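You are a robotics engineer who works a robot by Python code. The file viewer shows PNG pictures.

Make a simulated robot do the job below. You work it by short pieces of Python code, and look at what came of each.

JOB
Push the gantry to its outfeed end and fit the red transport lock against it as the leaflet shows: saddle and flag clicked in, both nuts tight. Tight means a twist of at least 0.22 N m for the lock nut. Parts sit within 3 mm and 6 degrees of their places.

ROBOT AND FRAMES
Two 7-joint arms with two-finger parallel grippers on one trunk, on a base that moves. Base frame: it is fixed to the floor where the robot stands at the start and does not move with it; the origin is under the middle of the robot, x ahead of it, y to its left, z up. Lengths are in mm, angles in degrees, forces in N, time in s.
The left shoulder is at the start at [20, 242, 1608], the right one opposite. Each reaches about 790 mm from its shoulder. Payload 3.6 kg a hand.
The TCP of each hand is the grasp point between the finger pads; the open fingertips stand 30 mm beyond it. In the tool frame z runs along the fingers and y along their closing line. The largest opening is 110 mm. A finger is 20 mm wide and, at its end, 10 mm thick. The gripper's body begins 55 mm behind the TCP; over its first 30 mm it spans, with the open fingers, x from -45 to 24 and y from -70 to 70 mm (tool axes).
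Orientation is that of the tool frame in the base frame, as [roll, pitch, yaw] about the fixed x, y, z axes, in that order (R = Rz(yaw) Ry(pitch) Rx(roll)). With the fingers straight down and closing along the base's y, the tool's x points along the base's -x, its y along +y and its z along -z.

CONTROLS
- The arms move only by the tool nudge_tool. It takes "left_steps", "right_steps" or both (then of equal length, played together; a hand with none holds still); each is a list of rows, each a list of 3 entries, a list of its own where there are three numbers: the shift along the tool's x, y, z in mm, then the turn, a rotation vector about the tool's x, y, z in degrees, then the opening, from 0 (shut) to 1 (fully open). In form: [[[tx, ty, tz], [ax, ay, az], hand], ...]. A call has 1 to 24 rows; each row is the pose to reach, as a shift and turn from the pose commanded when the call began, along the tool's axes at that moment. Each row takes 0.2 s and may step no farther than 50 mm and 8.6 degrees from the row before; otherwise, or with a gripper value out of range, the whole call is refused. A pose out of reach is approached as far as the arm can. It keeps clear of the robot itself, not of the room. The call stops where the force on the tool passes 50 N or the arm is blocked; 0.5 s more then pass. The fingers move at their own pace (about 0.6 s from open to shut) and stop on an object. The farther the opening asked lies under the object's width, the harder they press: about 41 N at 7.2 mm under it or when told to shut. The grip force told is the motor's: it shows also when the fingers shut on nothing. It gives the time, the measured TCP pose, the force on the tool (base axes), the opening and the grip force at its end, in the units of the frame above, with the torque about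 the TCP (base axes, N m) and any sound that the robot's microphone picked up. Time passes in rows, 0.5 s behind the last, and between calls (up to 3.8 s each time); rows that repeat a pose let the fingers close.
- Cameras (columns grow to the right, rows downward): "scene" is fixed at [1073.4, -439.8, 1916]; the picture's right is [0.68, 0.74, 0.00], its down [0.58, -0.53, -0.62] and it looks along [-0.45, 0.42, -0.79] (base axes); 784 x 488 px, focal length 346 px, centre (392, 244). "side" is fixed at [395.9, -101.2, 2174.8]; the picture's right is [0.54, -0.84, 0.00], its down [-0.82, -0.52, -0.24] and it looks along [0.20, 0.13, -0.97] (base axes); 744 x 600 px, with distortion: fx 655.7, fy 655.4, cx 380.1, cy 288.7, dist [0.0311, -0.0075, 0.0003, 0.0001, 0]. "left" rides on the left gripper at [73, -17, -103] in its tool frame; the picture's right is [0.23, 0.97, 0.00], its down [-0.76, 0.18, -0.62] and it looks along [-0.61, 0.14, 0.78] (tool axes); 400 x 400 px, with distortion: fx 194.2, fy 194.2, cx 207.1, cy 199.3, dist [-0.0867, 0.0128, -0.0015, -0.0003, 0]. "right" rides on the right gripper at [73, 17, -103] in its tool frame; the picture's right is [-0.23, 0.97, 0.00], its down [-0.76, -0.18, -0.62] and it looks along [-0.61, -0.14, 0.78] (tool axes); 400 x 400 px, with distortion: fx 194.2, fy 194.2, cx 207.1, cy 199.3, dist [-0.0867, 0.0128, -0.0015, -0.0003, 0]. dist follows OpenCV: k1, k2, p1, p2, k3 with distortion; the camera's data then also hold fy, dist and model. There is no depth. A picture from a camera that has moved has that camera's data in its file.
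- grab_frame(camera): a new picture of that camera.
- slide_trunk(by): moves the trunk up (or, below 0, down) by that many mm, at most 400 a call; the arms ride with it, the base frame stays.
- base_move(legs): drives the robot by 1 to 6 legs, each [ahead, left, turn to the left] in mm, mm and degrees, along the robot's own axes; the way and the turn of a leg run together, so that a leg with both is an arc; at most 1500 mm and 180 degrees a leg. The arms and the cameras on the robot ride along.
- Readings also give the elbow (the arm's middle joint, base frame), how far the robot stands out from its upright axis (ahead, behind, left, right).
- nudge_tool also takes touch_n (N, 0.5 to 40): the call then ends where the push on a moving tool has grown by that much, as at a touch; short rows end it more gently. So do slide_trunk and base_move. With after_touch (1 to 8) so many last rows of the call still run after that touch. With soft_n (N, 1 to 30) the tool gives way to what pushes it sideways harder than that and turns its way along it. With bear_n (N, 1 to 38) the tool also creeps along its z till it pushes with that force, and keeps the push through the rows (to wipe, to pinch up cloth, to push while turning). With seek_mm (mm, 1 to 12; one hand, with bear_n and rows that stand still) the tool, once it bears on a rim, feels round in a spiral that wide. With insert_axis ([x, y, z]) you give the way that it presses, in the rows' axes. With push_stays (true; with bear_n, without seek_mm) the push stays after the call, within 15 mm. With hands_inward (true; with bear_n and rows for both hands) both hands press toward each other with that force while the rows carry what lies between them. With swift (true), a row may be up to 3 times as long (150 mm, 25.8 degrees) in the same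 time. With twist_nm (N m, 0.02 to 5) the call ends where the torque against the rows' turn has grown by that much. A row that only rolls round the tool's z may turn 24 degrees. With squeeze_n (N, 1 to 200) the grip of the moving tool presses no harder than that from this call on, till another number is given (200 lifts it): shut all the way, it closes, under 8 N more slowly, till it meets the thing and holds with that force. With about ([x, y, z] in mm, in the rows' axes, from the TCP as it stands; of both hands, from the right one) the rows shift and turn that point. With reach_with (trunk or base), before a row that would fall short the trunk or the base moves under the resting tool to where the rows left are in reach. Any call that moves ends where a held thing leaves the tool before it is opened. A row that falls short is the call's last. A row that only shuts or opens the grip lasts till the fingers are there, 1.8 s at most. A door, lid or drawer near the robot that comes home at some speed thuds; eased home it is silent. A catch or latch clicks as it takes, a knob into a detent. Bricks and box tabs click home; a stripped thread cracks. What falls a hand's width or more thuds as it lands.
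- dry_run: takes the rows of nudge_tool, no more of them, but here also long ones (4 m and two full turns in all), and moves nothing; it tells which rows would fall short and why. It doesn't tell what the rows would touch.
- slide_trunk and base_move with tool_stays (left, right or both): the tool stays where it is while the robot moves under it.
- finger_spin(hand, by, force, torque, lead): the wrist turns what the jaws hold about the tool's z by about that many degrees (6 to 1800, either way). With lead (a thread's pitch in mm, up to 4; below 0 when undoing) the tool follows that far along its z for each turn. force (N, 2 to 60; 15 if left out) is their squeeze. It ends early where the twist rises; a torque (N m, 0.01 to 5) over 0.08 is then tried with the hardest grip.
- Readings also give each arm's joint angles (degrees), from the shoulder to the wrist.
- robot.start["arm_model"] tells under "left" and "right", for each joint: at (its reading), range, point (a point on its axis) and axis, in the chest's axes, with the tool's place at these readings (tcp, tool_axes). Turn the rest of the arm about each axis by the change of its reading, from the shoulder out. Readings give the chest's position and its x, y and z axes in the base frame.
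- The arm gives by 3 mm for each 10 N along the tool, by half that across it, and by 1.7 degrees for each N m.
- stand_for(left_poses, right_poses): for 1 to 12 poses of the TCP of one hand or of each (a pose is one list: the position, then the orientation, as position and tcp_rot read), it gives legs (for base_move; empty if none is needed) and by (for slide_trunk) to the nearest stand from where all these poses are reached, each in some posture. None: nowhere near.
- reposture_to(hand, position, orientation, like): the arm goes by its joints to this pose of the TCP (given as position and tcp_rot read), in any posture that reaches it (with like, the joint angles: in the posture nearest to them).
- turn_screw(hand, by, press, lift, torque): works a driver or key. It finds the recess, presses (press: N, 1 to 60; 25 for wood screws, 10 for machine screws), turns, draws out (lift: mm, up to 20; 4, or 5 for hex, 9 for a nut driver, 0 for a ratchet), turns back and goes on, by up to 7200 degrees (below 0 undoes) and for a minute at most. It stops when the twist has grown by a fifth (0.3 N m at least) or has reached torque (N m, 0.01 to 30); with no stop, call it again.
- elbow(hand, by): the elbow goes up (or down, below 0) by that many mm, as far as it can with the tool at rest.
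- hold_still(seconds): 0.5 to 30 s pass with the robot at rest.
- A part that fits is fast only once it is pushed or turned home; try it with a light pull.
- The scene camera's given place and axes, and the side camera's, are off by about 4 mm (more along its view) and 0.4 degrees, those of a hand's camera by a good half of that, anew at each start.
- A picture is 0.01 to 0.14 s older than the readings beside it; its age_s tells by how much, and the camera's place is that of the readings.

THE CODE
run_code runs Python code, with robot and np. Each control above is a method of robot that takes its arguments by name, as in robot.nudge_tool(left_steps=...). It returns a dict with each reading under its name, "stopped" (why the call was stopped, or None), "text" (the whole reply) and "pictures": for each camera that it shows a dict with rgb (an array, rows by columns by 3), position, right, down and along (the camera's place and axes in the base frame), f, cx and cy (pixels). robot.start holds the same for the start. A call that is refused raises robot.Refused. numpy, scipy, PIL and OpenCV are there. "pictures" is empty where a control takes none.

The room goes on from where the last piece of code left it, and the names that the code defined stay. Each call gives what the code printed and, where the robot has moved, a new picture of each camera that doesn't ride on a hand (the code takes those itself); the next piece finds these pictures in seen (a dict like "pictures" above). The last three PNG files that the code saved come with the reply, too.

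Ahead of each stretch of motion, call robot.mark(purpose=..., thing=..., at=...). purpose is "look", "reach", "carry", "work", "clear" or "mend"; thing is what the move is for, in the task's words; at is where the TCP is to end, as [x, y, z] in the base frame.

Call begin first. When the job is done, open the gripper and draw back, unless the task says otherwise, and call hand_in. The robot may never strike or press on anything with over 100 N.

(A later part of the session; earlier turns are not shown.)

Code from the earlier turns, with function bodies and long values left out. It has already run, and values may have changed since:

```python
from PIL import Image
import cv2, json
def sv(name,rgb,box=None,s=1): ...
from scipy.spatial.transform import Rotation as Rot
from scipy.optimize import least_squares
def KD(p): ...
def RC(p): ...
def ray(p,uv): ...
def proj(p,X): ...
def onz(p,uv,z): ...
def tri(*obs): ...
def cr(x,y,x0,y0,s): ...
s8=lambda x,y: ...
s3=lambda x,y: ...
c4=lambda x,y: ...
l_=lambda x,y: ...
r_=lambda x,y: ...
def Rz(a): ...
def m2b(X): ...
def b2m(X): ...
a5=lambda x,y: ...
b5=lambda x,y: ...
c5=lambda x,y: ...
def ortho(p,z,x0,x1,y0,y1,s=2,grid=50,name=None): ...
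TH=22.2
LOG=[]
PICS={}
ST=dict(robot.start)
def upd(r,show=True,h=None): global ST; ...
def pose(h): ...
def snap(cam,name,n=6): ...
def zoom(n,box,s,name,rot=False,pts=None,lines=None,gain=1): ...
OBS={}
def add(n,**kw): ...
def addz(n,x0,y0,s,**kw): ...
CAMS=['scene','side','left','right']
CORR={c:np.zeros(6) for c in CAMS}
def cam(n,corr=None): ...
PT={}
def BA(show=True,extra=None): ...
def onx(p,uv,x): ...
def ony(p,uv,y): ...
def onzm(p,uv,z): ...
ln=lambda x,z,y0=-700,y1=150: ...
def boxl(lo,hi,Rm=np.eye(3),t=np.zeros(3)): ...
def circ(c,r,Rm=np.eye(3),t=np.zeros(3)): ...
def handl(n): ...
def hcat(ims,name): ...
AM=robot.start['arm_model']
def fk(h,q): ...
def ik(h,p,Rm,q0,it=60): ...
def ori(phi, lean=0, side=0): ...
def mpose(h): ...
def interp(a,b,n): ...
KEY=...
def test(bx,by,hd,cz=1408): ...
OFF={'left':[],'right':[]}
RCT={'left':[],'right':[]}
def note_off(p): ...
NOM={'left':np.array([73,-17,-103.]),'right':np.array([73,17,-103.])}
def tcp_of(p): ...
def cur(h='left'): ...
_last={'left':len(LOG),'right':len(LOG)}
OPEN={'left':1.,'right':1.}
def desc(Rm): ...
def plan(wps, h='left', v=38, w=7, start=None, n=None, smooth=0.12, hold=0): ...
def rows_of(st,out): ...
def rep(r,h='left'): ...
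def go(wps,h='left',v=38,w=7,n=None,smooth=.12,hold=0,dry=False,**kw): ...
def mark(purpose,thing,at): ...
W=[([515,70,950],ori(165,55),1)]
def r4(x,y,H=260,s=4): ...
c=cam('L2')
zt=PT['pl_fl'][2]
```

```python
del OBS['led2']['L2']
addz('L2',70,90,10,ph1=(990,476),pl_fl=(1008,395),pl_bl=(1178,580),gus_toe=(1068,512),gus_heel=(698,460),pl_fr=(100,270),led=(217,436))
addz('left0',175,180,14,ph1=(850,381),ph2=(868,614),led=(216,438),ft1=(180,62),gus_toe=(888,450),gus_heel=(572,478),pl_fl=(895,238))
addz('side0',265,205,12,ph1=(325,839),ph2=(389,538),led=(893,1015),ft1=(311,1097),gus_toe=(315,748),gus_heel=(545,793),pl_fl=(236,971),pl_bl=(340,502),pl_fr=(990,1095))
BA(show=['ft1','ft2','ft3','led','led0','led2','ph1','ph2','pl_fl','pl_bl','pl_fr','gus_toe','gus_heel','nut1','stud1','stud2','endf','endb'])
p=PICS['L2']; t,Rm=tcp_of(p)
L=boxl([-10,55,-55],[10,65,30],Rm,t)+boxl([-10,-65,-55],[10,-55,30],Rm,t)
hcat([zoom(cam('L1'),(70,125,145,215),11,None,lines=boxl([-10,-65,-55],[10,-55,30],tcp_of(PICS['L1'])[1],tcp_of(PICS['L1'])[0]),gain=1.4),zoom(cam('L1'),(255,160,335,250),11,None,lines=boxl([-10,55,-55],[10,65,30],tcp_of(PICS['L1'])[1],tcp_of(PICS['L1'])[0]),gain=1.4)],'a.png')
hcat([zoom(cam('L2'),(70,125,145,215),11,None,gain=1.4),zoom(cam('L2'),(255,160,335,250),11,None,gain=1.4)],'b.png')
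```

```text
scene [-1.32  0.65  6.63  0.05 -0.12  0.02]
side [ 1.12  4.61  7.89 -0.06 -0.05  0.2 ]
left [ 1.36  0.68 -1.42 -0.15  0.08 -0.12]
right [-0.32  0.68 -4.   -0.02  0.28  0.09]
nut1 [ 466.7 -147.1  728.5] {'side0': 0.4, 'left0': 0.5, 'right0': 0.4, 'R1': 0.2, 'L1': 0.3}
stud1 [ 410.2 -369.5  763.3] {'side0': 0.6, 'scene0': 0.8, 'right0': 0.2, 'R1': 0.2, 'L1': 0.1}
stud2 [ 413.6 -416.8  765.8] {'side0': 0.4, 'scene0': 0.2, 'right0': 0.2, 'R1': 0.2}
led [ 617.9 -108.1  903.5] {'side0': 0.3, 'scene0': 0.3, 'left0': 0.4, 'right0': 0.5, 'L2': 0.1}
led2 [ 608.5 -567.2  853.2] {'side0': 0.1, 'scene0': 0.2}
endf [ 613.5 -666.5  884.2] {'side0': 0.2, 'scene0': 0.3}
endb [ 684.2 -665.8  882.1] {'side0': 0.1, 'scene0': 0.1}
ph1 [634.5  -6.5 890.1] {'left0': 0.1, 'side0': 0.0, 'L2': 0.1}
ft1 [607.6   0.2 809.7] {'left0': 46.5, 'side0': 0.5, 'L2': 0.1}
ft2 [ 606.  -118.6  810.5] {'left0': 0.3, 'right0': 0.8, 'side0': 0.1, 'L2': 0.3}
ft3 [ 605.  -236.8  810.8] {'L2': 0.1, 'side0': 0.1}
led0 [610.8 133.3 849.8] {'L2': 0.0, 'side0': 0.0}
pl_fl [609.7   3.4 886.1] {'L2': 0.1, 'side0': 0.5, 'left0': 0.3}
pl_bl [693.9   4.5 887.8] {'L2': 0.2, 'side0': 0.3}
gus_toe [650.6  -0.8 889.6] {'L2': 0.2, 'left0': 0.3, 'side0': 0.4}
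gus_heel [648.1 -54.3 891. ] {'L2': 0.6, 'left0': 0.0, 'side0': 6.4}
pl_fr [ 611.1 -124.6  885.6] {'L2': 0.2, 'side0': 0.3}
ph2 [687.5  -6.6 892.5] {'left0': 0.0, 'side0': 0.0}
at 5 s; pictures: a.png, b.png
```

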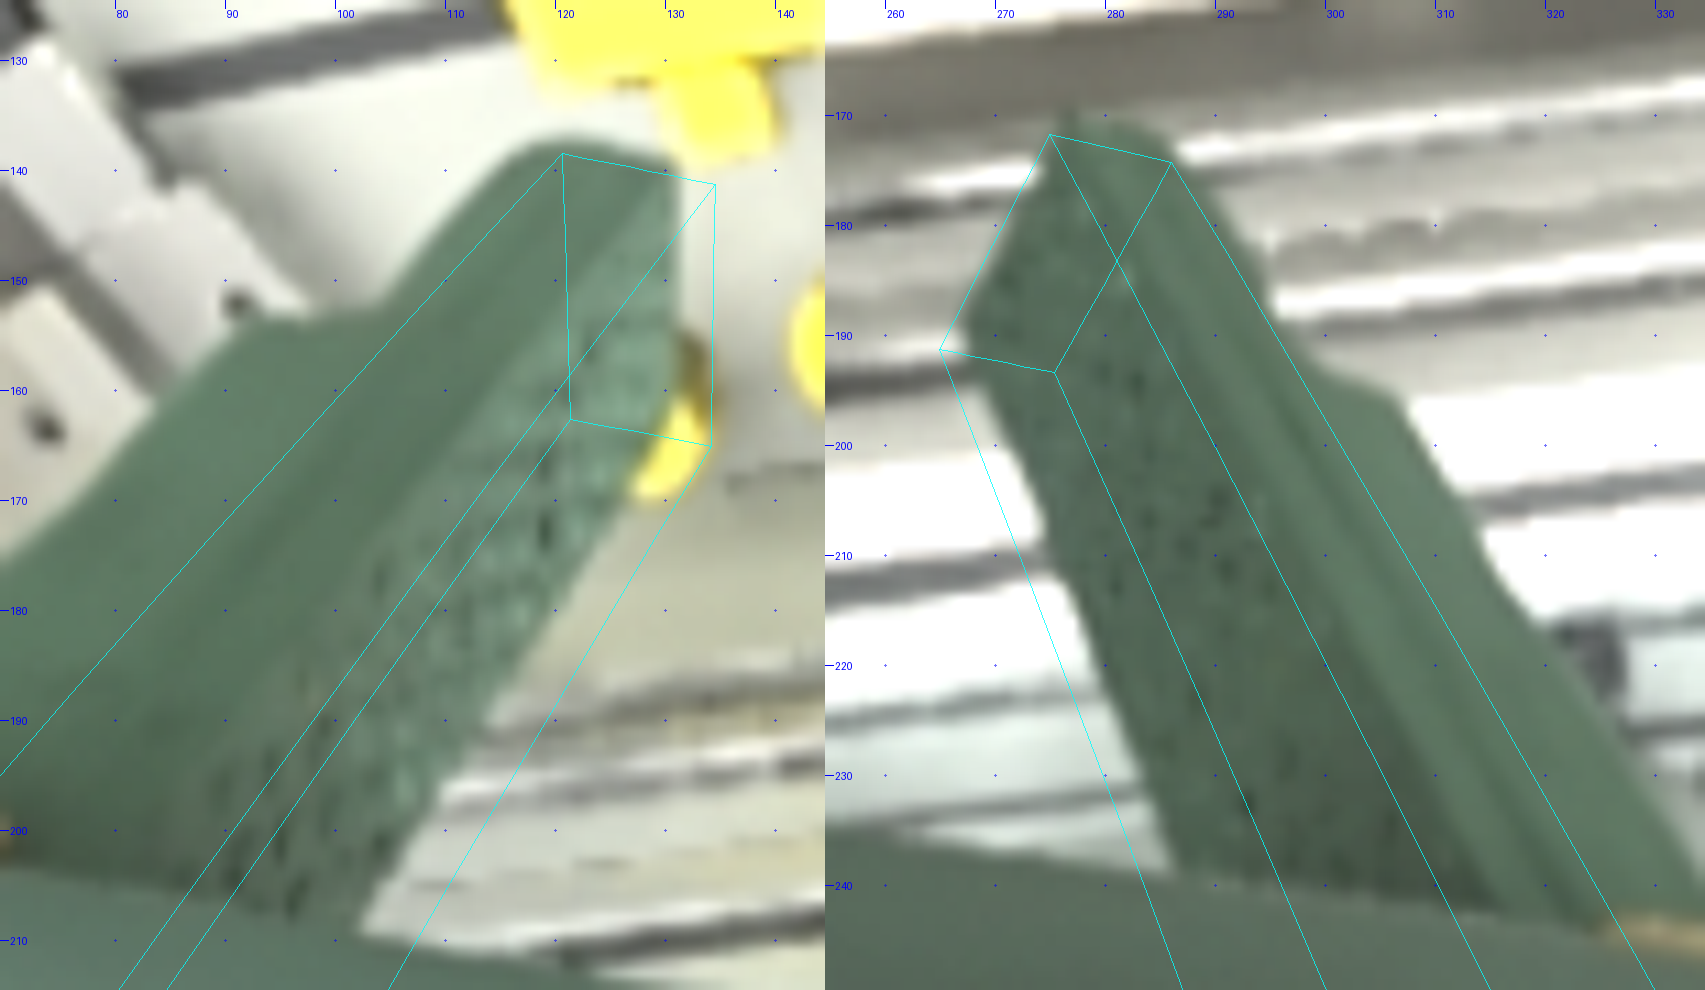

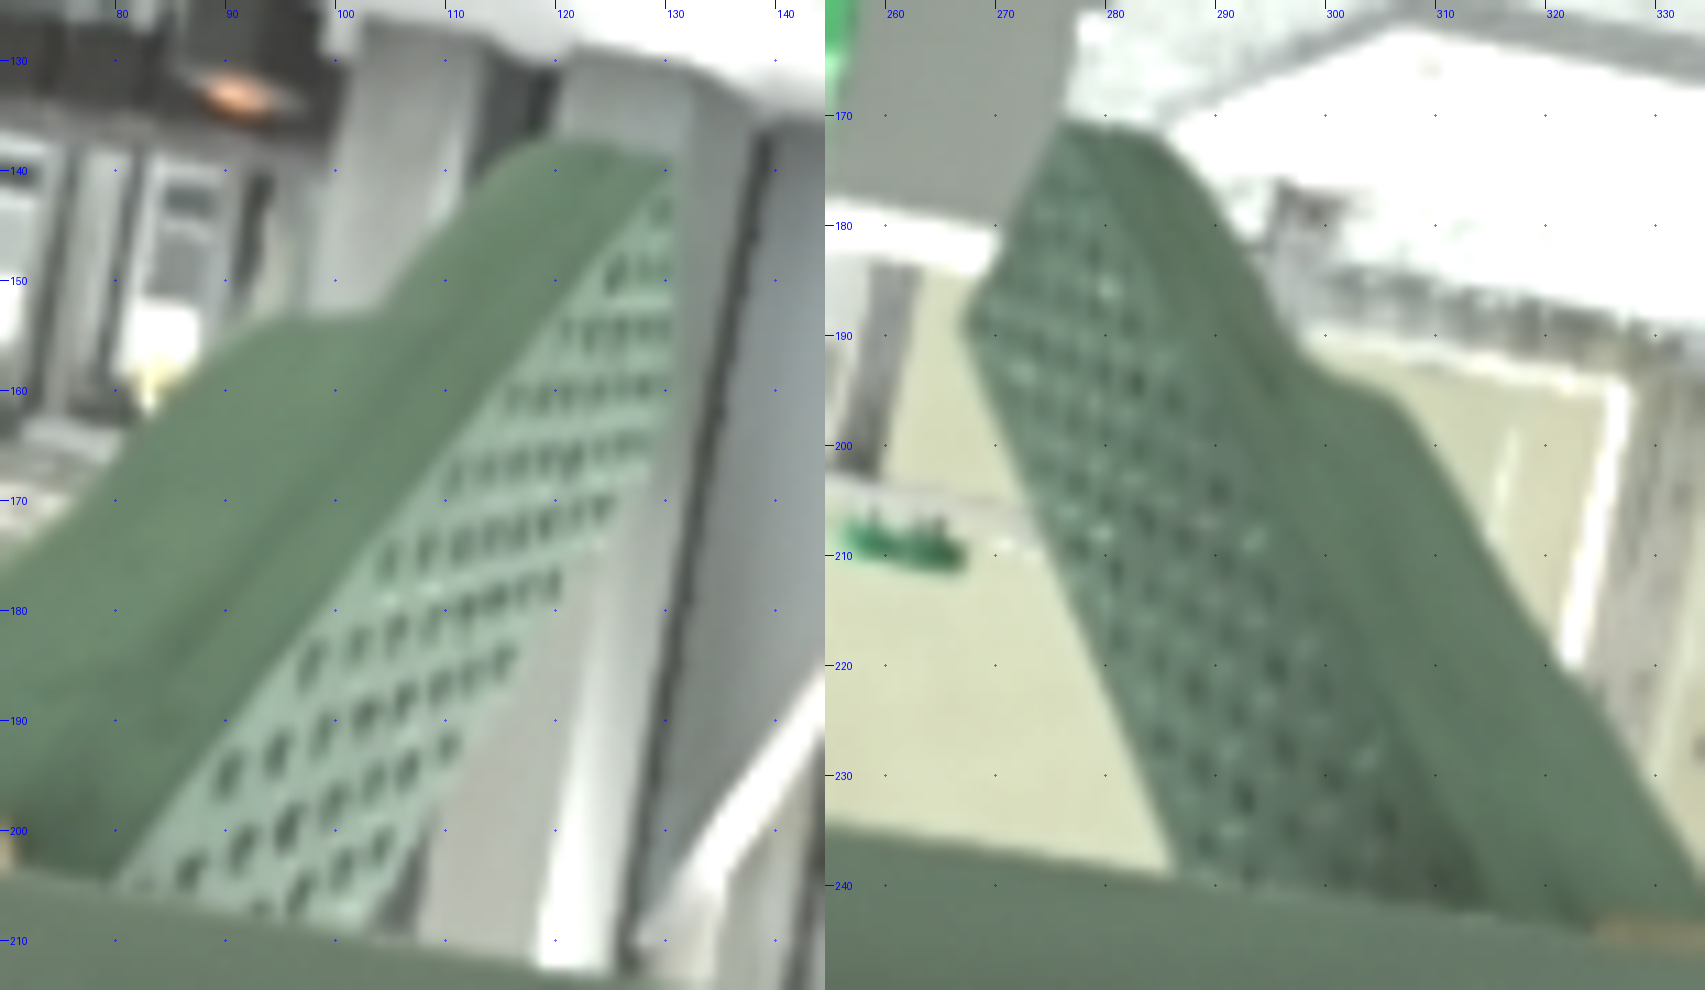

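```python
addz('left0',0,0,2.5,ft1=(585,443)); addz('left0',175,180,14,ft2=(180,62)); del OBS['gus_heel']['side0']
def blob(n,uv,r=11,dark=True,thr=.5):
    g=PICS[n]['rgb'][...,1].astype(float); x,y=int(round(uv[0])),int(round(uv[1])); w=g[y-r:y+r+1,x-r:x+r+1]
    if dark: w=-w
    bg=np.median(np.r_[w[0],w[-1],w[:,0],w[:,-1]]); m=np.clip((w-bg)/(w.max()-bg),0,1); m=np.clip((m-thr+.15)/.3,0,1)
    from scipy import ndimage as ni
    lab,_=ni.label(ni.binary_fill_holes(m>.02)); keep=lab==lab[r,r]; m=np.maximum(m,ni.binary_erosion(ni.binary_fill_holes(m>.5)))*keep
    Y,X=np.mgrid[y-r:y+r+1,x-r:x+r+1]; return np.array([(X*m).sum(),(Y*m).sum()])/m.sum()
SCR={'left':[blob('left0',u) for u in [(69,223.5),(138.5,235.5),(289.5,257),(339,263)]],'right':[blob('right0',u) for u in [(76.5,264),(125,258.5),(271,237.5),(338,226.5)]]}
print(SCR)
# fingertip corners: (hand, width, side(y sign), x sign, uv)
TIPS=[('left',110,-1,1,(131.3,139.0)),('left',110,-1,-1,(130.8,162.8)),('left',110,1,1,(276.0,170.3)),('left',110,1,-1,(266.4,188.8))]
def toolcam(h,corr=None):
    p=dict(PICS['left0' if h=='left' else 'right0']); p['position']=np.clip(np.mean(OFF[h],0),NOM[h]-.5,NOM[h]+.5)
    p['right'],p['down'],p['along']=Rot.from_matrix(RCT[h]).mean().as_matrix().T; return cam(p,corr)
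Z={c:np.zeros(6) for c in CAMS}
for h in SCR:
    for u in SCR[h]:
        o,d=ray(toolcam(h,Z),u); print(h,o+d*(23-o[0])/d[0])
for t in TIPS:
    o,d=ray(toolcam('left',Z),t[4]); print(o+d*(30-o[2])/d[2])
hcat([zoom(cam('right0'),(80,160,155,250),11,None,gain=1.2),zoom(cam('R1'),(265,130,345,220),11,None,gain=1.2)],'b.png')
```

```text
{'left': [array([ 68.92, 223.84]), array([138.25, 235.65]), array([288.97, 257.56]), array([337.83, 263.18])], 'right': [array([ 77.16, 263.86]), array([124.68, 258.33]), array([270.92, 237.29]), array([337.66, 226.17])]}
left [ 23.   -49.54 -62.26]
left [ 23.   -27.9  -62.24]
left [ 23.    24.72 -62.25]
left [ 23.    46.41 -62.1 ]
right [ 23.   -44.4  -64.05]
right [ 23.   -23.93 -64.04]
right [ 23.    26.09 -63.8 ]
right [ 23.    46.47 -63.78]
[ 11.85 -58.29  30.  ]
[ -7.64 -58.64  30.  ]
[11.73 52.86 30.  ]
[-6.67 52.72 30.  ]
at 5 s; pictures: b.png
```

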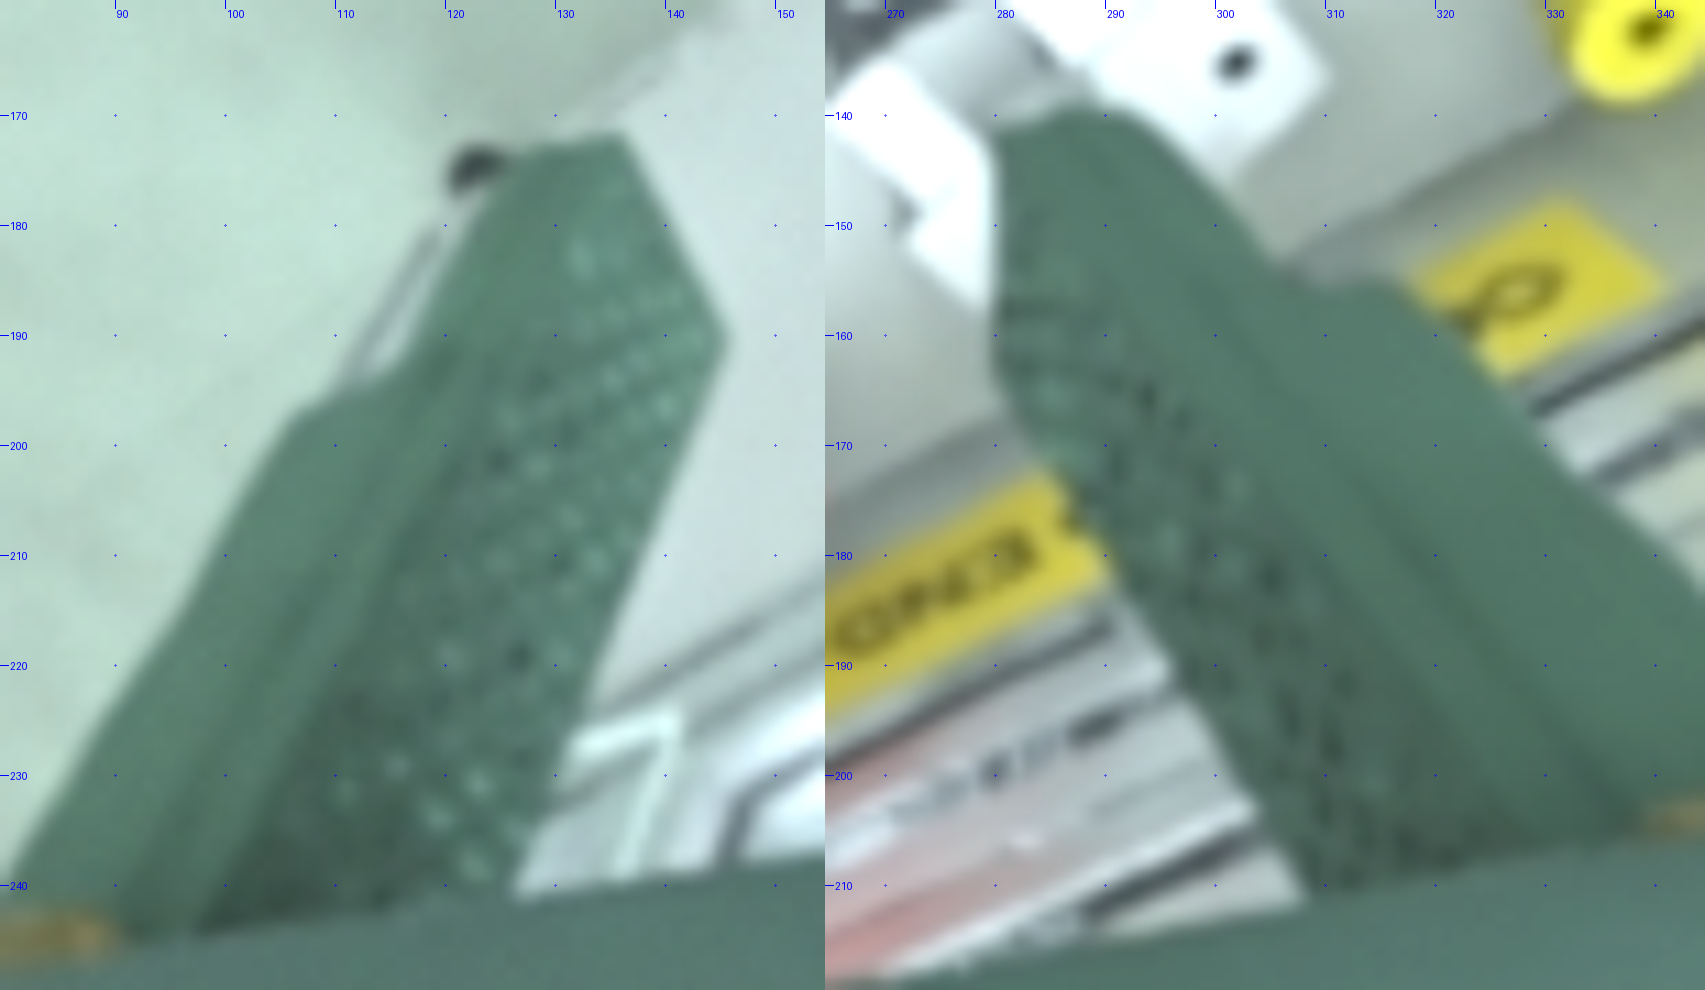

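```python
TIPS+=[('right',110,-1,1,(136.3,171.3)),('right',110,-1,-1,(146.0,190.2)),('right',110,1,1,(279.4,141.2)),('right',110,1,-1,(280.0,164.6))]
EX=np.array([23,47,25.5,-63,9.5,0.])
from scipy.sparse import lil_matrix
def BA(show=True):
    global EX
    names=[k for k in OBS if len(OBS[k])>1]
    X0=np.array([tri(*[(cam(n),uv) for n,uv in OBS[k].items()])[0] for k in names])
    pics=sorted({n for k in names for n in OBS[k]})
    idx={n:[i for i,k in enumerate(names) if n in OBS[k]] for n in pics}
    uv={n:np.array([OBS[names[i]][n] for i in idx[n]]) for n in pics}
    sig={'scene':[3,3,6,.3,.3,.3],'side':[3,3,6,.3,.3,.3],'left':[2,2,3,.25,.25,.25],'right':[2,2,3,.25,.25,.25]}
    tc={h:toolcam(h,Z) for h in SCR}
    def f(x):
        corr={c:x[6*i:6*i+6] for i,c in enumerate(CAMS)}; e=x[24:30]; X=x[30:].reshape(-1,3)
        r=[corr[c]/sig[c] for c in CAMS]+[[(e[0]-23)/2,e[5]/.4]]
        for h in SCR:
            c=cam(tc[h],corr)
            r.append(((proj(c,[[e[0],y,e[3]] for y in(-e[1],-e[2],e[2],e[1])])-SCR[h])/.3).ravel())
            T=[t for t in TIPS if t[0]==h]
            r.append(((proj(c,[[t[3]*e[4],t[2]*(t[1]/2+e[5]),30] for t in T])-[t[4] for t in T])/.4).ravel())
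        for n in pics: r.append(((proj(cam(n,corr),X[idx[n]])-uv[n])/.4).ravel())
        return np.concatenate(r)
    s=least_squares(f,np.concatenate([CORR[c] for c in CAMS]+[EX,X0.ravel()]),loss='soft_l1',max_nfev=25)
    for i,c in enumerate(CAMS): CORR[c]=s.x[6*i:6*i+6]; print(c,CORR[c])
    EX=s.x[24:30]; print(EX,s.cost)
    for k,X in zip(names,s.x[30:].reshape(-1,3)):
        PT[k]=b2m(X)
        if show is True or (show and k in show): print(k,PT[k].round(1),{n:round(float(np.linalg.norm(proj(cam(n),X)-u)),1) for n,u in OBS[k].items()})
BA()
for t in TIPS:
    o,d=ray(toolcam(t[0]),t[4]); print(o+d*(30-o[2])/d[2])
```

```text
scene [-0.65  0.39  3.12  0.04 -0.08 -0.03]
side [ 0.21  3.99  5.12 -0.02 -0.02  0.18]
left [ 1.57  2.39 -0.94 -0.06  0.15  0.01]
right [-1.7   0.28 -3.14 -0.15  0.53  0.14]
[ 23.52  46.61  25.61 -65.62   9.77   1.66] 47.66647081495336
nut1 [ 468.1 -146.6  727.8] {'side0': 0.4, 'left0': 0.6, 'right0': 0.5, 'R1': 0.2, 'L1': 0.2}
nut2 [ 473.5 -190.7  728.1] {'side0': 0.1, 'left0': 0.5, 'right0': 0.4, 'R1': 0.1}
stud1 [ 411.5 -369.9  762.3] {'side0': 0.7, 'scene0': 0.7, 'right0': 0.4, 'R1': 0.2, 'L1': 0.1}
stud2 [ 414.9 -417.   765. ] {'side0': 0.4, 'scene0': 0.2, 'right0': 0.3, 'R1': 0.4}
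hole1 [ 446.1 -249.7  718. ] {'side0': 0.4, 'left0': 0.5, 'right0': 0.3, 'R1': 0.2, 'L1': 0.1}
hole2 [ 460.6 -295.9  716.9] {'side0': 0.2, 'right0': 0.2, 'L1': 0.0}
sw1 [ 510.  -143.6  858.4] {'side0': 0.3, 'scene0': 0.6, 'left0': 0.1, 'right0': 0.2}
sw2 [ 508.5 -416.6  859.2] {'side0': 0.7, 'scene0': 0.4, 'left0': 0.4, 'right0': 0.2}
f_fl [ 390.5 -135.1  719.4] {'side0': 0.8, 'R1': 0.2, 'L1': 0.3}
f_fr [ 391.  -183.8  717.6] {'side0': 0.2, 'R1': 0.3, 'L1': 0.1}
f_br [ 422.6 -183.1  718.7] {'side0': 0.3, 'R1': 0.0, 'L1': 0.2}
f_bl [ 421.3 -135.6  720.7] {'side0': 0.5, 'R1': 0.1, 'L1': 0.3}
slot [ 463.4 -388.3  756.6] {'side0': 0.2, 'R1': 0.3, 'L1': 0.2}
s_fl [ 385.2 -353.9  737.1] {'side0': 0.1, 'R1': 0.1, 'L1': 0.1}
s_fr [ 393.2 -436.3  740.2] {'side0': 0.1, 'R1': 0.1}
s_br [ 478.  -429.6  739.1] {'side0': 0.0, 'R1': 0.0}
s_bl [ 469.7 -344.5  739.8] {'side0': 0.1, 'R1': 0.2, 'L1': 0.2}
p1l [ 400.  -259.3  716.5] {'side0': 0.5, 'R1': 0.3, 'L1': 0.2}
p1r [ 405.7 -280.9  717.4] {'side0': 0.4, 'R1': 0.2, 'L1': 0.2}
p2l [ 412.4 -299.1  715.7] {'side0': 0.3, 'R1': 0.2, 'L1': 0.1}
p2r [ 415.3 -311.8  717.5] {'side0': 0.3, 'R1': 0.3, 'L1': 0.7}
c_bl [ 458.9 -236.3  716.9] {'side0': 0.0, 'R1': 0.0}
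c_fl [ 425.  -245.8  718.9] {'side0': 0.0, 'R1': 0.0}
c_fr [ 443.7 -310.4  718.4] {'side0': 0.0, 'R1': 0.0}
tang [ 435.8 -159.4  719.6] {'side0': 0.3, 'R1': 0.3, 'L1': 0.2}
led [ 619.  -107.6  904.2] {'side0': 0.4, 'scene0': 0.2, 'left0': 0.2, 'right0': 0.6, 'L2': 0.1}
led2 [ 610.3 -567.8  852.9] {'side0': 0.1, 'scene0': 0.2}
endf [ 615.3 -667.4  883.9] {'side0': 0.2, 'scene0': 0.3}
endb [ 686.2 -666.7  881.9] {'side0': 0.0, 'scene0': 0.1}
leaf_tr [456.7 -98.8 821.3] {'side0': 0.1, 'left0': 0.5, 'right0': 0.4, 'scene0': 0.7, 'L1': 0.5}
leaf_tl [454.8 314.8 827.8] {'side0': 0.0, 'left0': 0.0}
leaf_bl [294.8 316.  715.6] {'side0': 0.2, 'left0': 0.2}
tray_fr [ 350.6 -467.1  699.7] {'left0': 0.8, 'right0': 0.5, 'scene0': 0.3, 'R1': 0.3}
ph1 [635.7  -5.8 891. ] {'left0': 0.1, 'side0': 0.1, 'L2': 0.1}
ft1 [607.7   1.5 810.9] {'left0': 0.7, 'side0': 0.4, 'L2': 0.1}
ft2 [ 607.5 -118.5  810.9] {'left0': 0.2, 'right0': 0.7, 'side0': 0.2, 'L2': 0.2}
top_fr [ 622.7 -102.5 1559.3] {'side0': 0.0, 'scene0': 0.1}
top_br [ 679.2 -102.2 1558.4] {'side0': 0.0, 'scene0': 0.0}
top_bl [ 678.7   31.4 1559.9] {'side0': 0.1, 'scene0': 0.2}
top_fl [ 624.    31.9 1559.3] {'side0': 0.0, 'scene0': 0.1}
s_fl0 [ 385.5 -353.   702.2] {'R1': 0.1, 'L1': 0.1}
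ft3 [ 606.4 -236.7  811. ] {'L2': 0.0, 'side0': 0.0}
led0 [612.1 134.4 850.8] {'L2': 0.1, 'side0': 0.2}
pl_fl [610.9   4.  887.1] {'L2': 0.1, 'side0': 0.6, 'left0': 0.4}
pl_bl [695.3   5.2 888.6] {'L2': 0.2, 'side0': 0.3}
gus_toe [651.8  -0.2 890.5] {'L2': 0.2, 'left0': 0.2, 'side0': 0.3}
gus_heel [648.3 -54.  891.9] {'L2': 0.1, 'left0': 0.2}
pl_fr [ 612.3 -124.3  886.2] {'L2': 0.2, 'side0': 0.4}
ph2 [689.1  -5.9 892.6] {'left0': 0.1, 'side0': 0.1}
[  9.82 -56.72  30.  ]
[-10.   -57.05  30.  ]
[ 9.74 56.39 30.  ]
[-9.   56.28 30.  ]
[  9.89 -56.76  30.  ]
[ -9.53 -56.81  30.  ]
[ 9.7  56.54 30.  ]
[-10.25  56.89  30.  ]
at 5 s; pictures: none, as the robot has not moved
```

```python
KEY=[('prepush',[644,40,935],ori(168,55)),('pushmid',[644,-250,935],ori(168,55)),('pushend',[644,-530,935],ori(168,55))]
test(90,-470,-32)
d=Rz(5)@m2b([90,-470,0]); print(d)
mark('reach','gantry',cur()[0])
r=robot.base_move(legs=[[float(d[0]),float(d[1]),-10]],tool_stays='left'); rep(r); print(r['text'])
print('right',cur('right')[0], b2m(r['chest position']))
snap('left','L3');snap('right','R3');Image.fromarray(PICS['L3']['rgb']).crop((0,0,400,260)).rotate(180).resize((1200,780),Image.BICUBIC).save('l.png')
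```

```text
stay [-57.  37.  32.  65. -25.  39.  55.] 0
prepush [-34.  48.  18.  53. -25.  29.  66.] 0 elbow [ 292.  -26. 1228.]
pushmid [-25.  40.  -3.  96. -13. -31.  78.] 0 elbow [ 282.  -69. 1178.]
pushend [  7.   9. -22.  82. -21. -55.  75.] 0 elbow [ 313. -278. 1102.]
[ 294.88 -376.89    0.  ]
t 15.3 stopped None | pos [521.5  78.4 949. ] phi/lean/side [164.4  54.9  -0.2] F [ 0.1  0.8 -0.2] M [-0.01  0.    0.03] w 110.2 0.0 q [-55.6, 37.8, 31.3, 64.3, -24.0, 39.0, 54.4] elbow [ 201.   -4. 1258.]
clock: 15.3
left_position: [453.6, 269.3, 949.4]
left_tcp_rot: [180.0, 54.9, -173.2]
left_contact_force: [-0.2, 0.8, -0.2]
left_moment: [-0.01, 0.0, 0.03]
left_gripper_width: 110.2
left_gripper_force: 0.0
left_joint angles: [-55.6, 37.8, 31.3, 64.3, -24.0, 39.0, 54.4]
left_elbow: [187.5, 72.7, 1258.2]
right_position: [633.3, -685.7, 955.7]
right_tcp_rot: [180.0, -0.1, 169.8]
right_contact_force: [0.3, 0.2, -0.2]
right_moment: [0.02, -0.01, 0.04]
right_gripper_width: 109.9
right_gripper_force: 0.1
right_joint angles: [41.3, 37.2, -65.5, 88.5, 81.2, -96.2, 75.1]
right_elbow: [389.6, -831.5, 1212.2]
trunk travel left (down, up): [-521.0, 242.0]
robot x, y, heading: [257.8, -391.6, -10.4]
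stands out: [472.0, 326.0, 755.0, 486.0]
chest position: [268.2, -392.7, 1407.7]
chest axes: [[0.9839, -0.1774, -0.0217], [0.1775, 0.9841, 0.0002], [0.0213, -0.0041, 0.9998]]
right [ 326.55 -874.06  954.39] [  99.94 -464.93 1407.7 ]
at 15 s; pictures: scene, side, l.png
```

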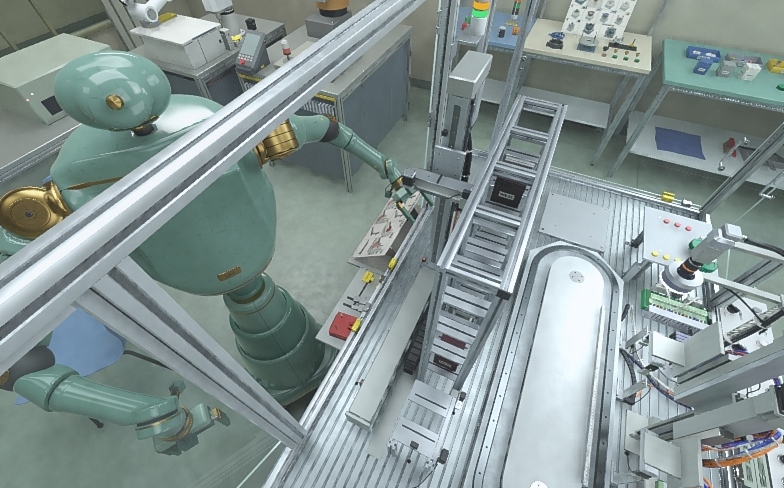

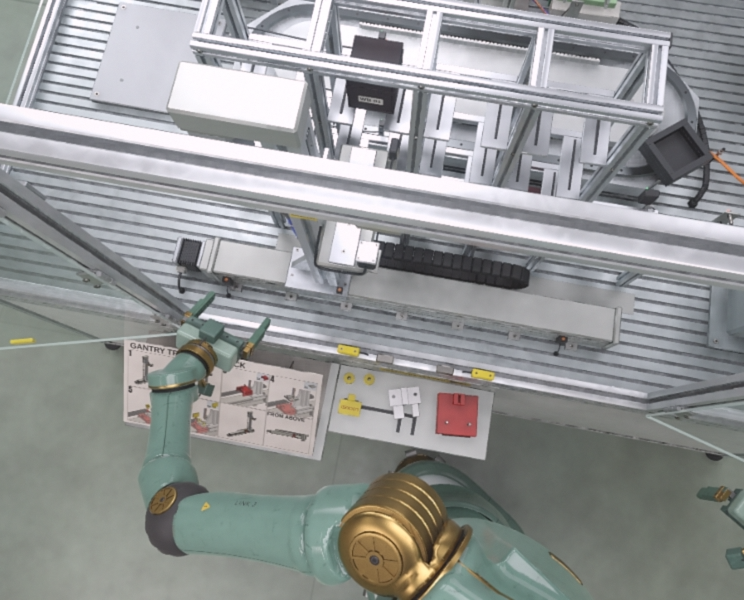

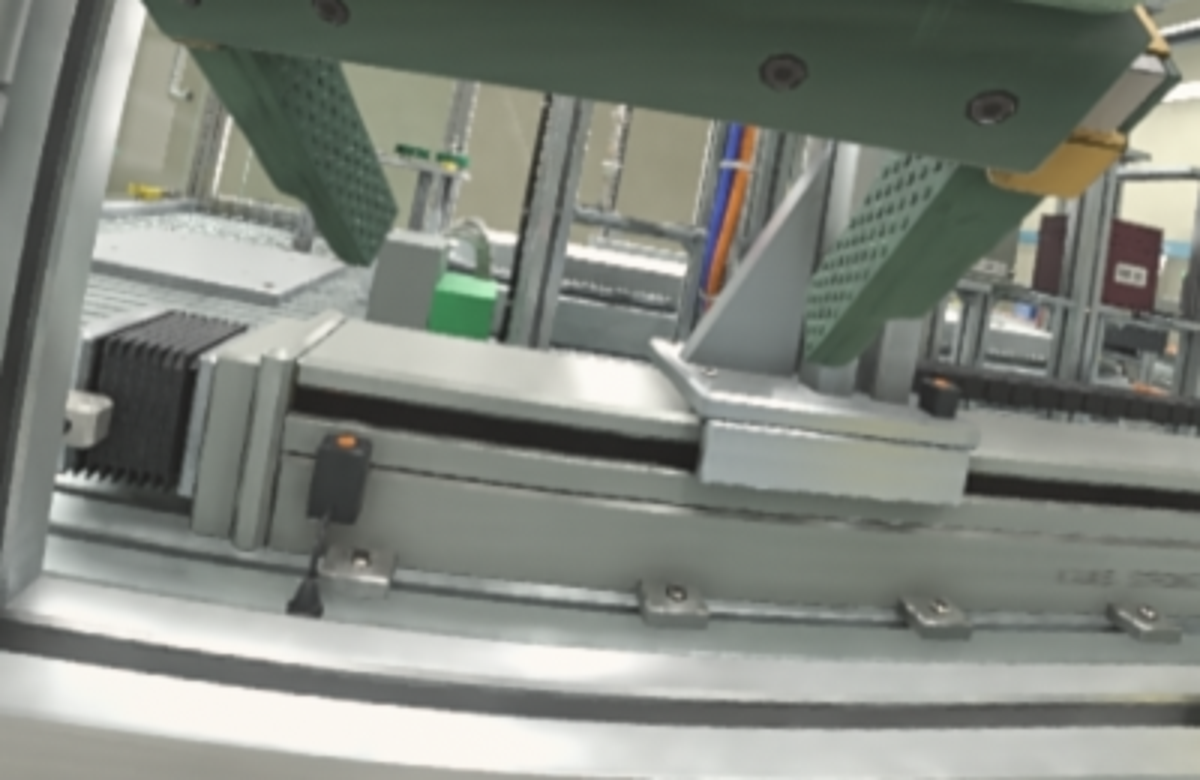

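```python
def r3(x,y): return r4(x,y,260,3)
o=dict(ft1=r3(676,593),ft2=r3(938,606),ft3=r3(1147,614),led=r3(939,382),led0=r3(346,441),pl_bl=r3(650,338))
for k,u in o.items(): print(k,proj(cam('L3'),m2b(PT[k]))-u)
print(ST['left_joint angles'])
Rp=ori(165,55)
W=[([600,60,942],Rp,0.25),([645,40,936],Rp,0),([645,12,936],Rp,0)]
go(W,dry=True);
go(W+[([645,-520,936],Rp,0)],dry=True);
```

```text
ft1 [-1.12  0.97]
ft2 [-1.1   0.66]
ft3 [-0.37  1.24]
led [-1.55  0.28]
led0 [-1.3   0.05]
pl_bl [-0.16 -0.34]
[-55.6, 37.8, 31.3, 64.3, -24.0, 39.0, 54.4]
every row is in reach
every row is in reach
at 15 s; pictures: scene, side
```

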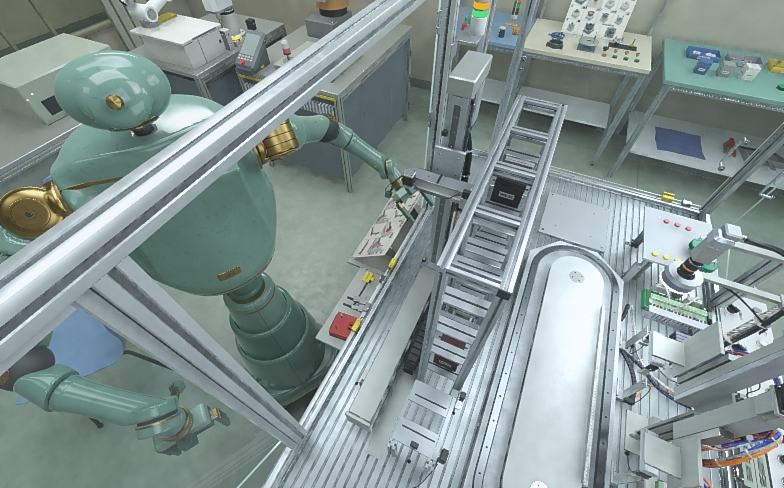

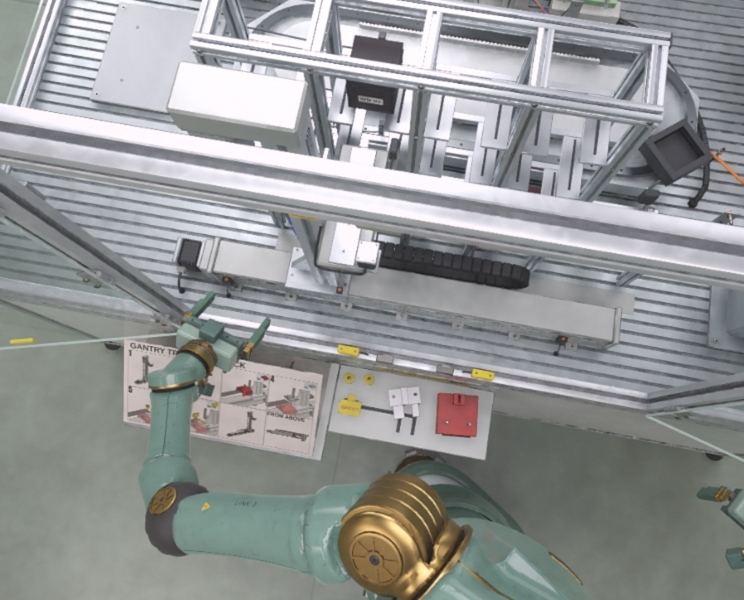

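```python
add('L3',**o)
def rel(ds,h='left',o=None,rots=None,**kw):
    # ds: list of shifts in machine axes from the commanded pose
    p,Rm=cur(h); o=OPEN[h] if o is None else o; os=o if isinstance(o,list) else [o]*len(ds)
    rots=rots if rots is not None else [[0,0,0]]*len(ds)
    rows=[[(Rm.T@np.array(d,float)).tolist(),(Rm.T@np.array(a,float)).tolist(),float(x)] for d,a,x in zip(ds,rots,os)]
    r=robot.nudge_tool(**{h+'_steps':rows},**kw); OPEN[h]=os[-1]; return rep(r,h)
mark('reach','gantry',W[-1][0])
go(W,v=28)
snap('left','L4')
zoom(cam('L4'),(0,0,400,260),4,None).rotate(180).save('a.png')
if ST['stopped'] is None:
    s=np.cumsum([4,4,4,4,5,7,10,13,15,15,13,8,4])
    mark('work','gantry',[645,12-s[-1],936])
    rel([[0,-x,0] for x in s])
    snap('left','L5');zoom(cam('L5'),(0,0,400,260),4,None).rotate(180).save('b.png')
```

```text
t 17.4 stopped None | pos [646.   11.4 935.6] phi/lean/side [165.1  55.2   0.3] F [ 0.1 -0.9 -0.2] M [-0.01  0.02  0.  ] w 0.0 32.0 q [-37.4, 48.1, 17.0, 61.2, -22.1, 24.2, 65.7] elbow [ 286.  -15. 1232.]
    left joints allow a turn about the tool's z of: [260.0, -160.0]
t 20.4 stopped None | pos [644.8 -88.6 935.5] phi/lean/side [164.7  54.9  -1.1] F [ 1.1 12.5  5.4] M [ 0.2  -0.08  0.22] w 0.0 31.9 q [-38.6, 45.2, 12.8, 82.2, -16.9, -0.6, 72.0] elbow [ 267.  -18. 1223.]
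    left joints allow a turn about the tool's z of: [360.0, -280.0]
at 20 s; pictures: scene, side, a.png, b.png
```

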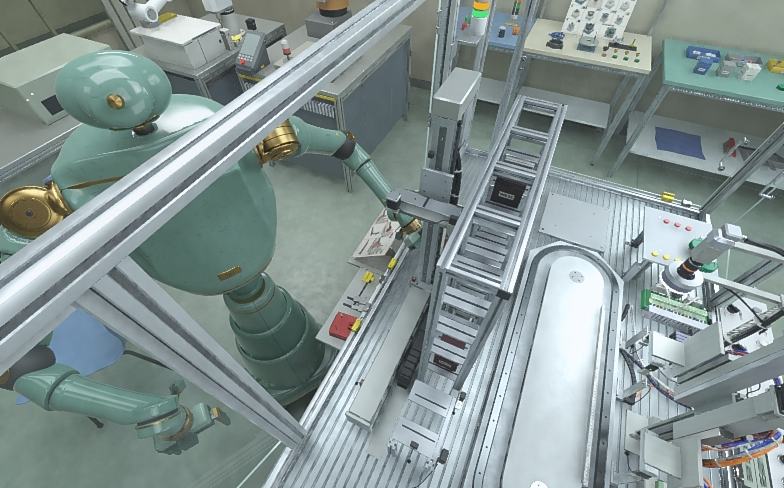

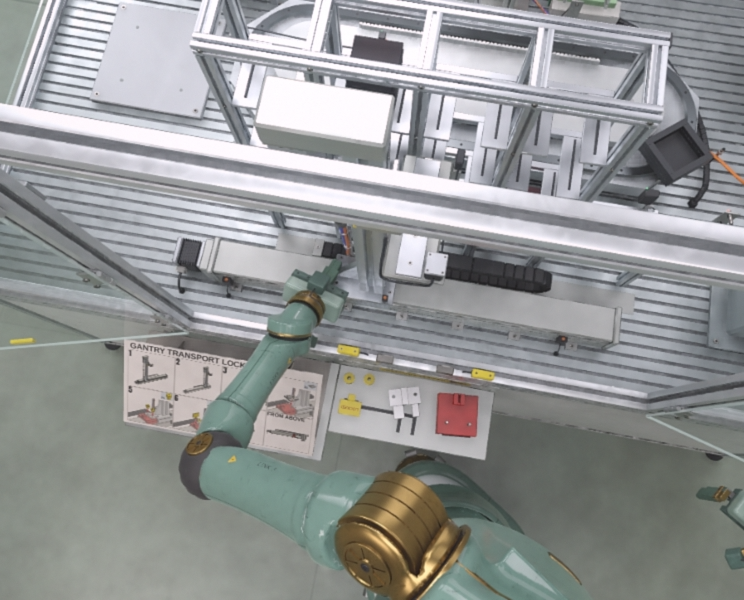

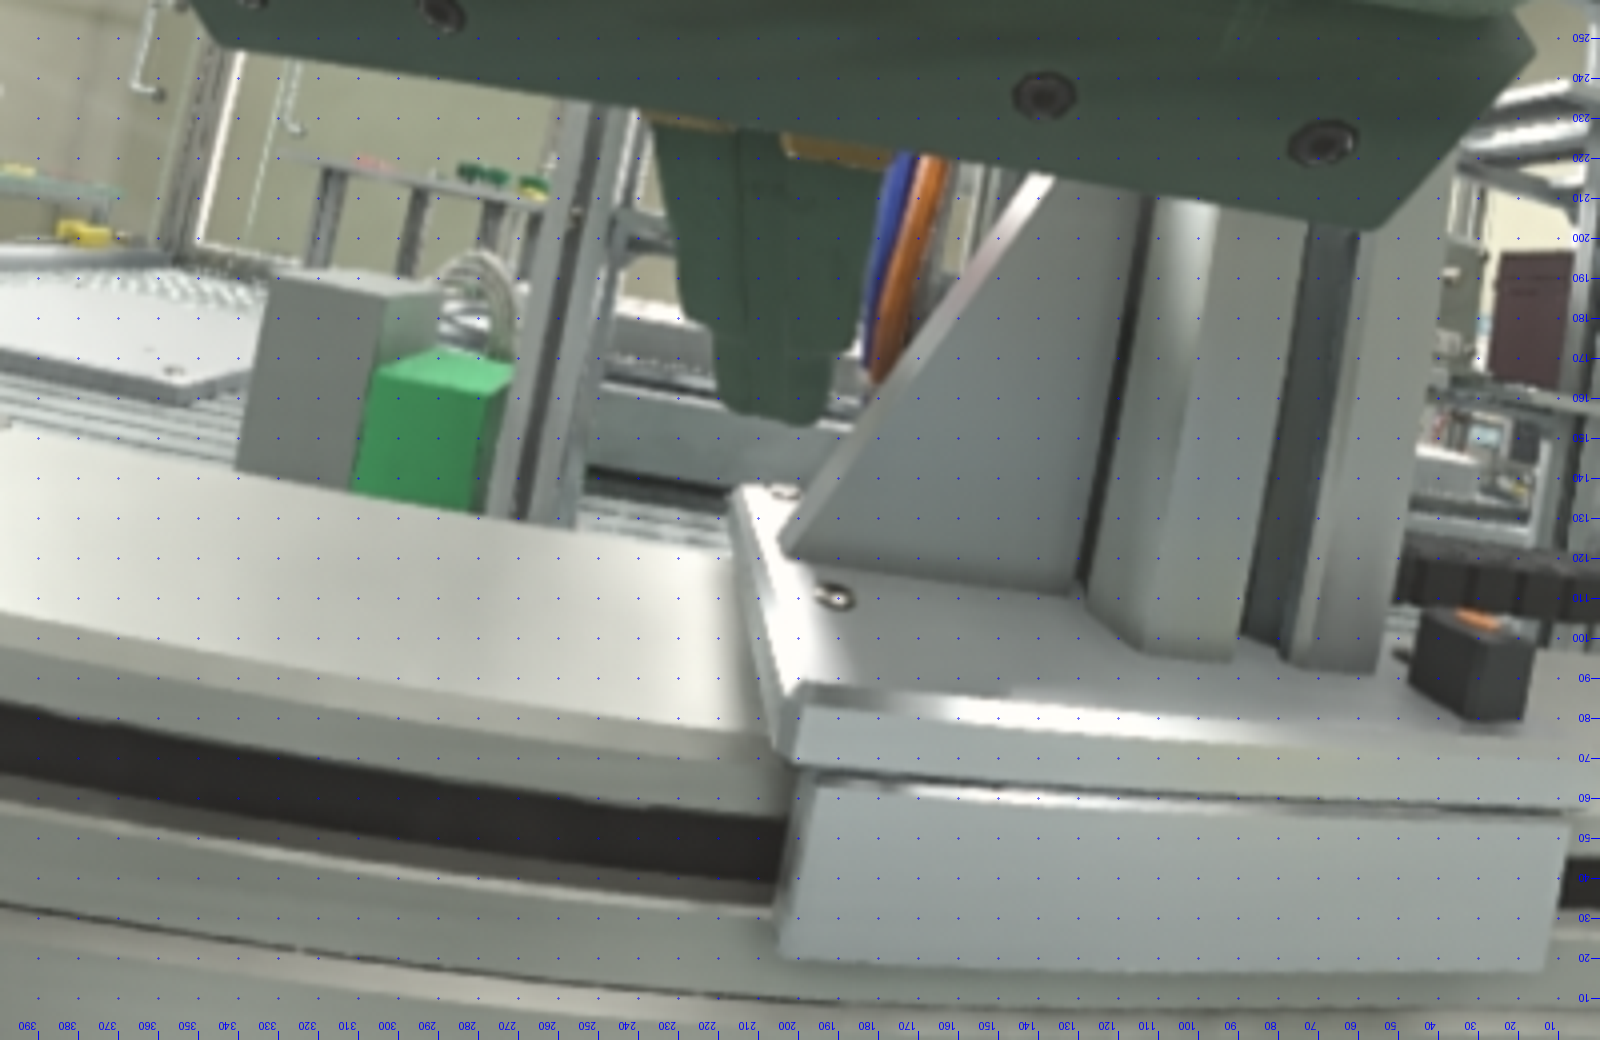

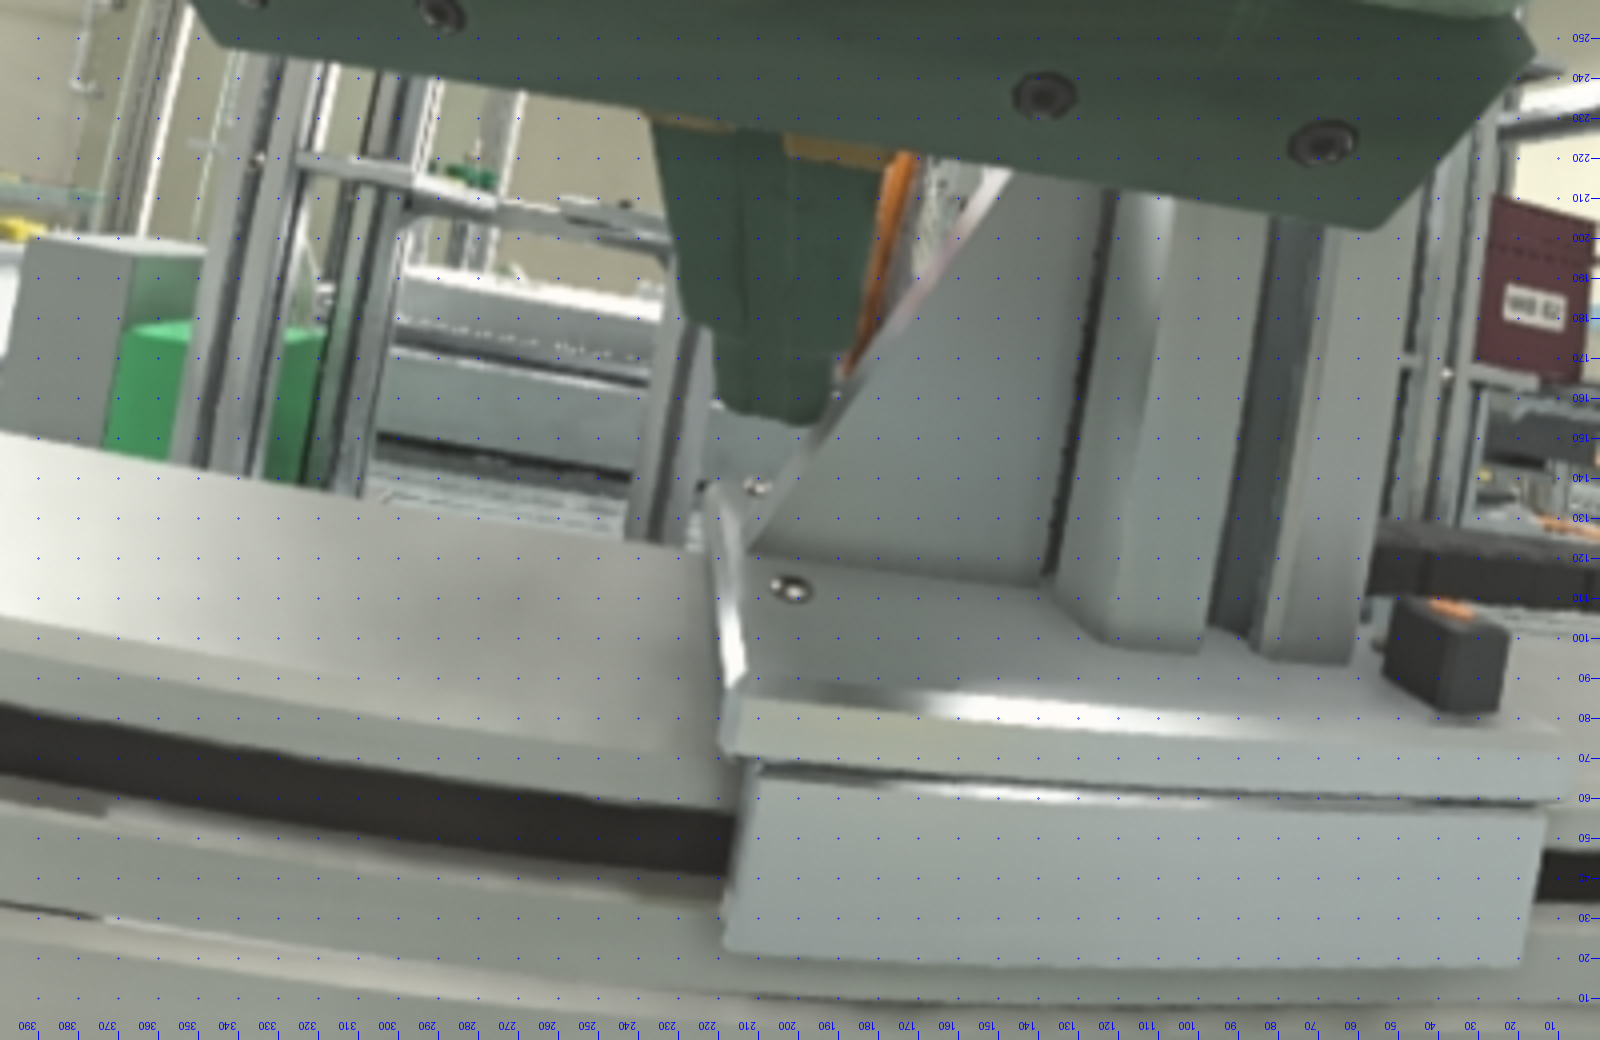

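```python
s=np.cumsum([4,8,12]+[15.5]*17+[12,9,6,5]); print(s[-1])
mark('work','gantry',[645,-460,936])
rel([[0,-x,0] for x in s])
if ST['stopped'] is None:
    snap('left','L6')
    rel([[0,-4.5*(i+1),0] for i in range(24)],touch_n=12)
snap('left','L7');zoom(cam('L7'),(0,0,400,260),4,None).rotate(180).save('b.png')
```

```text
319.5
t 25.5 stopped None | pos [ 644.  -406.7  937.5] phi/lean/side [164.3  54.6  -1.5] F [ 1.7 11.8 -4.7] M [0.35 0.01 0.24] w 0.0 32.0 q [-6.2, 24.1, -15.9, 95.5, -11.2, -49.1, 70.9] elbow [ 299. -166. 1119.]
    left joints allow a turn about the tool's z of: [340.0, -90.0]
t 28.7 stopped stopped in row 14 (left hand): the force on the tool changed by as much as was asked; the commanded pose now lies on the row's line, as far along as the tool got | pos [ 642.8 -455.3  937.7] phi/lean/side [163.2  54.5  -3.7] F [-1.   4.4  1.9] M [0.07 0.05 0.09] w 0.0 31.5 q [-1.0, 16.6, -17.5, 91.6, -14.8, -53.3, 69.6] elbow [ 304. -212. 1105.]
    left joints allow a turn about the tool's z of: [340.0, -60.0] | stopped in row 14 (left hand): the force on the tool changed by as much as was asked; the commanded pose now lies on the row's line, as far along as the tool got
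at 29 s; pictures: scene, side, b.png
```

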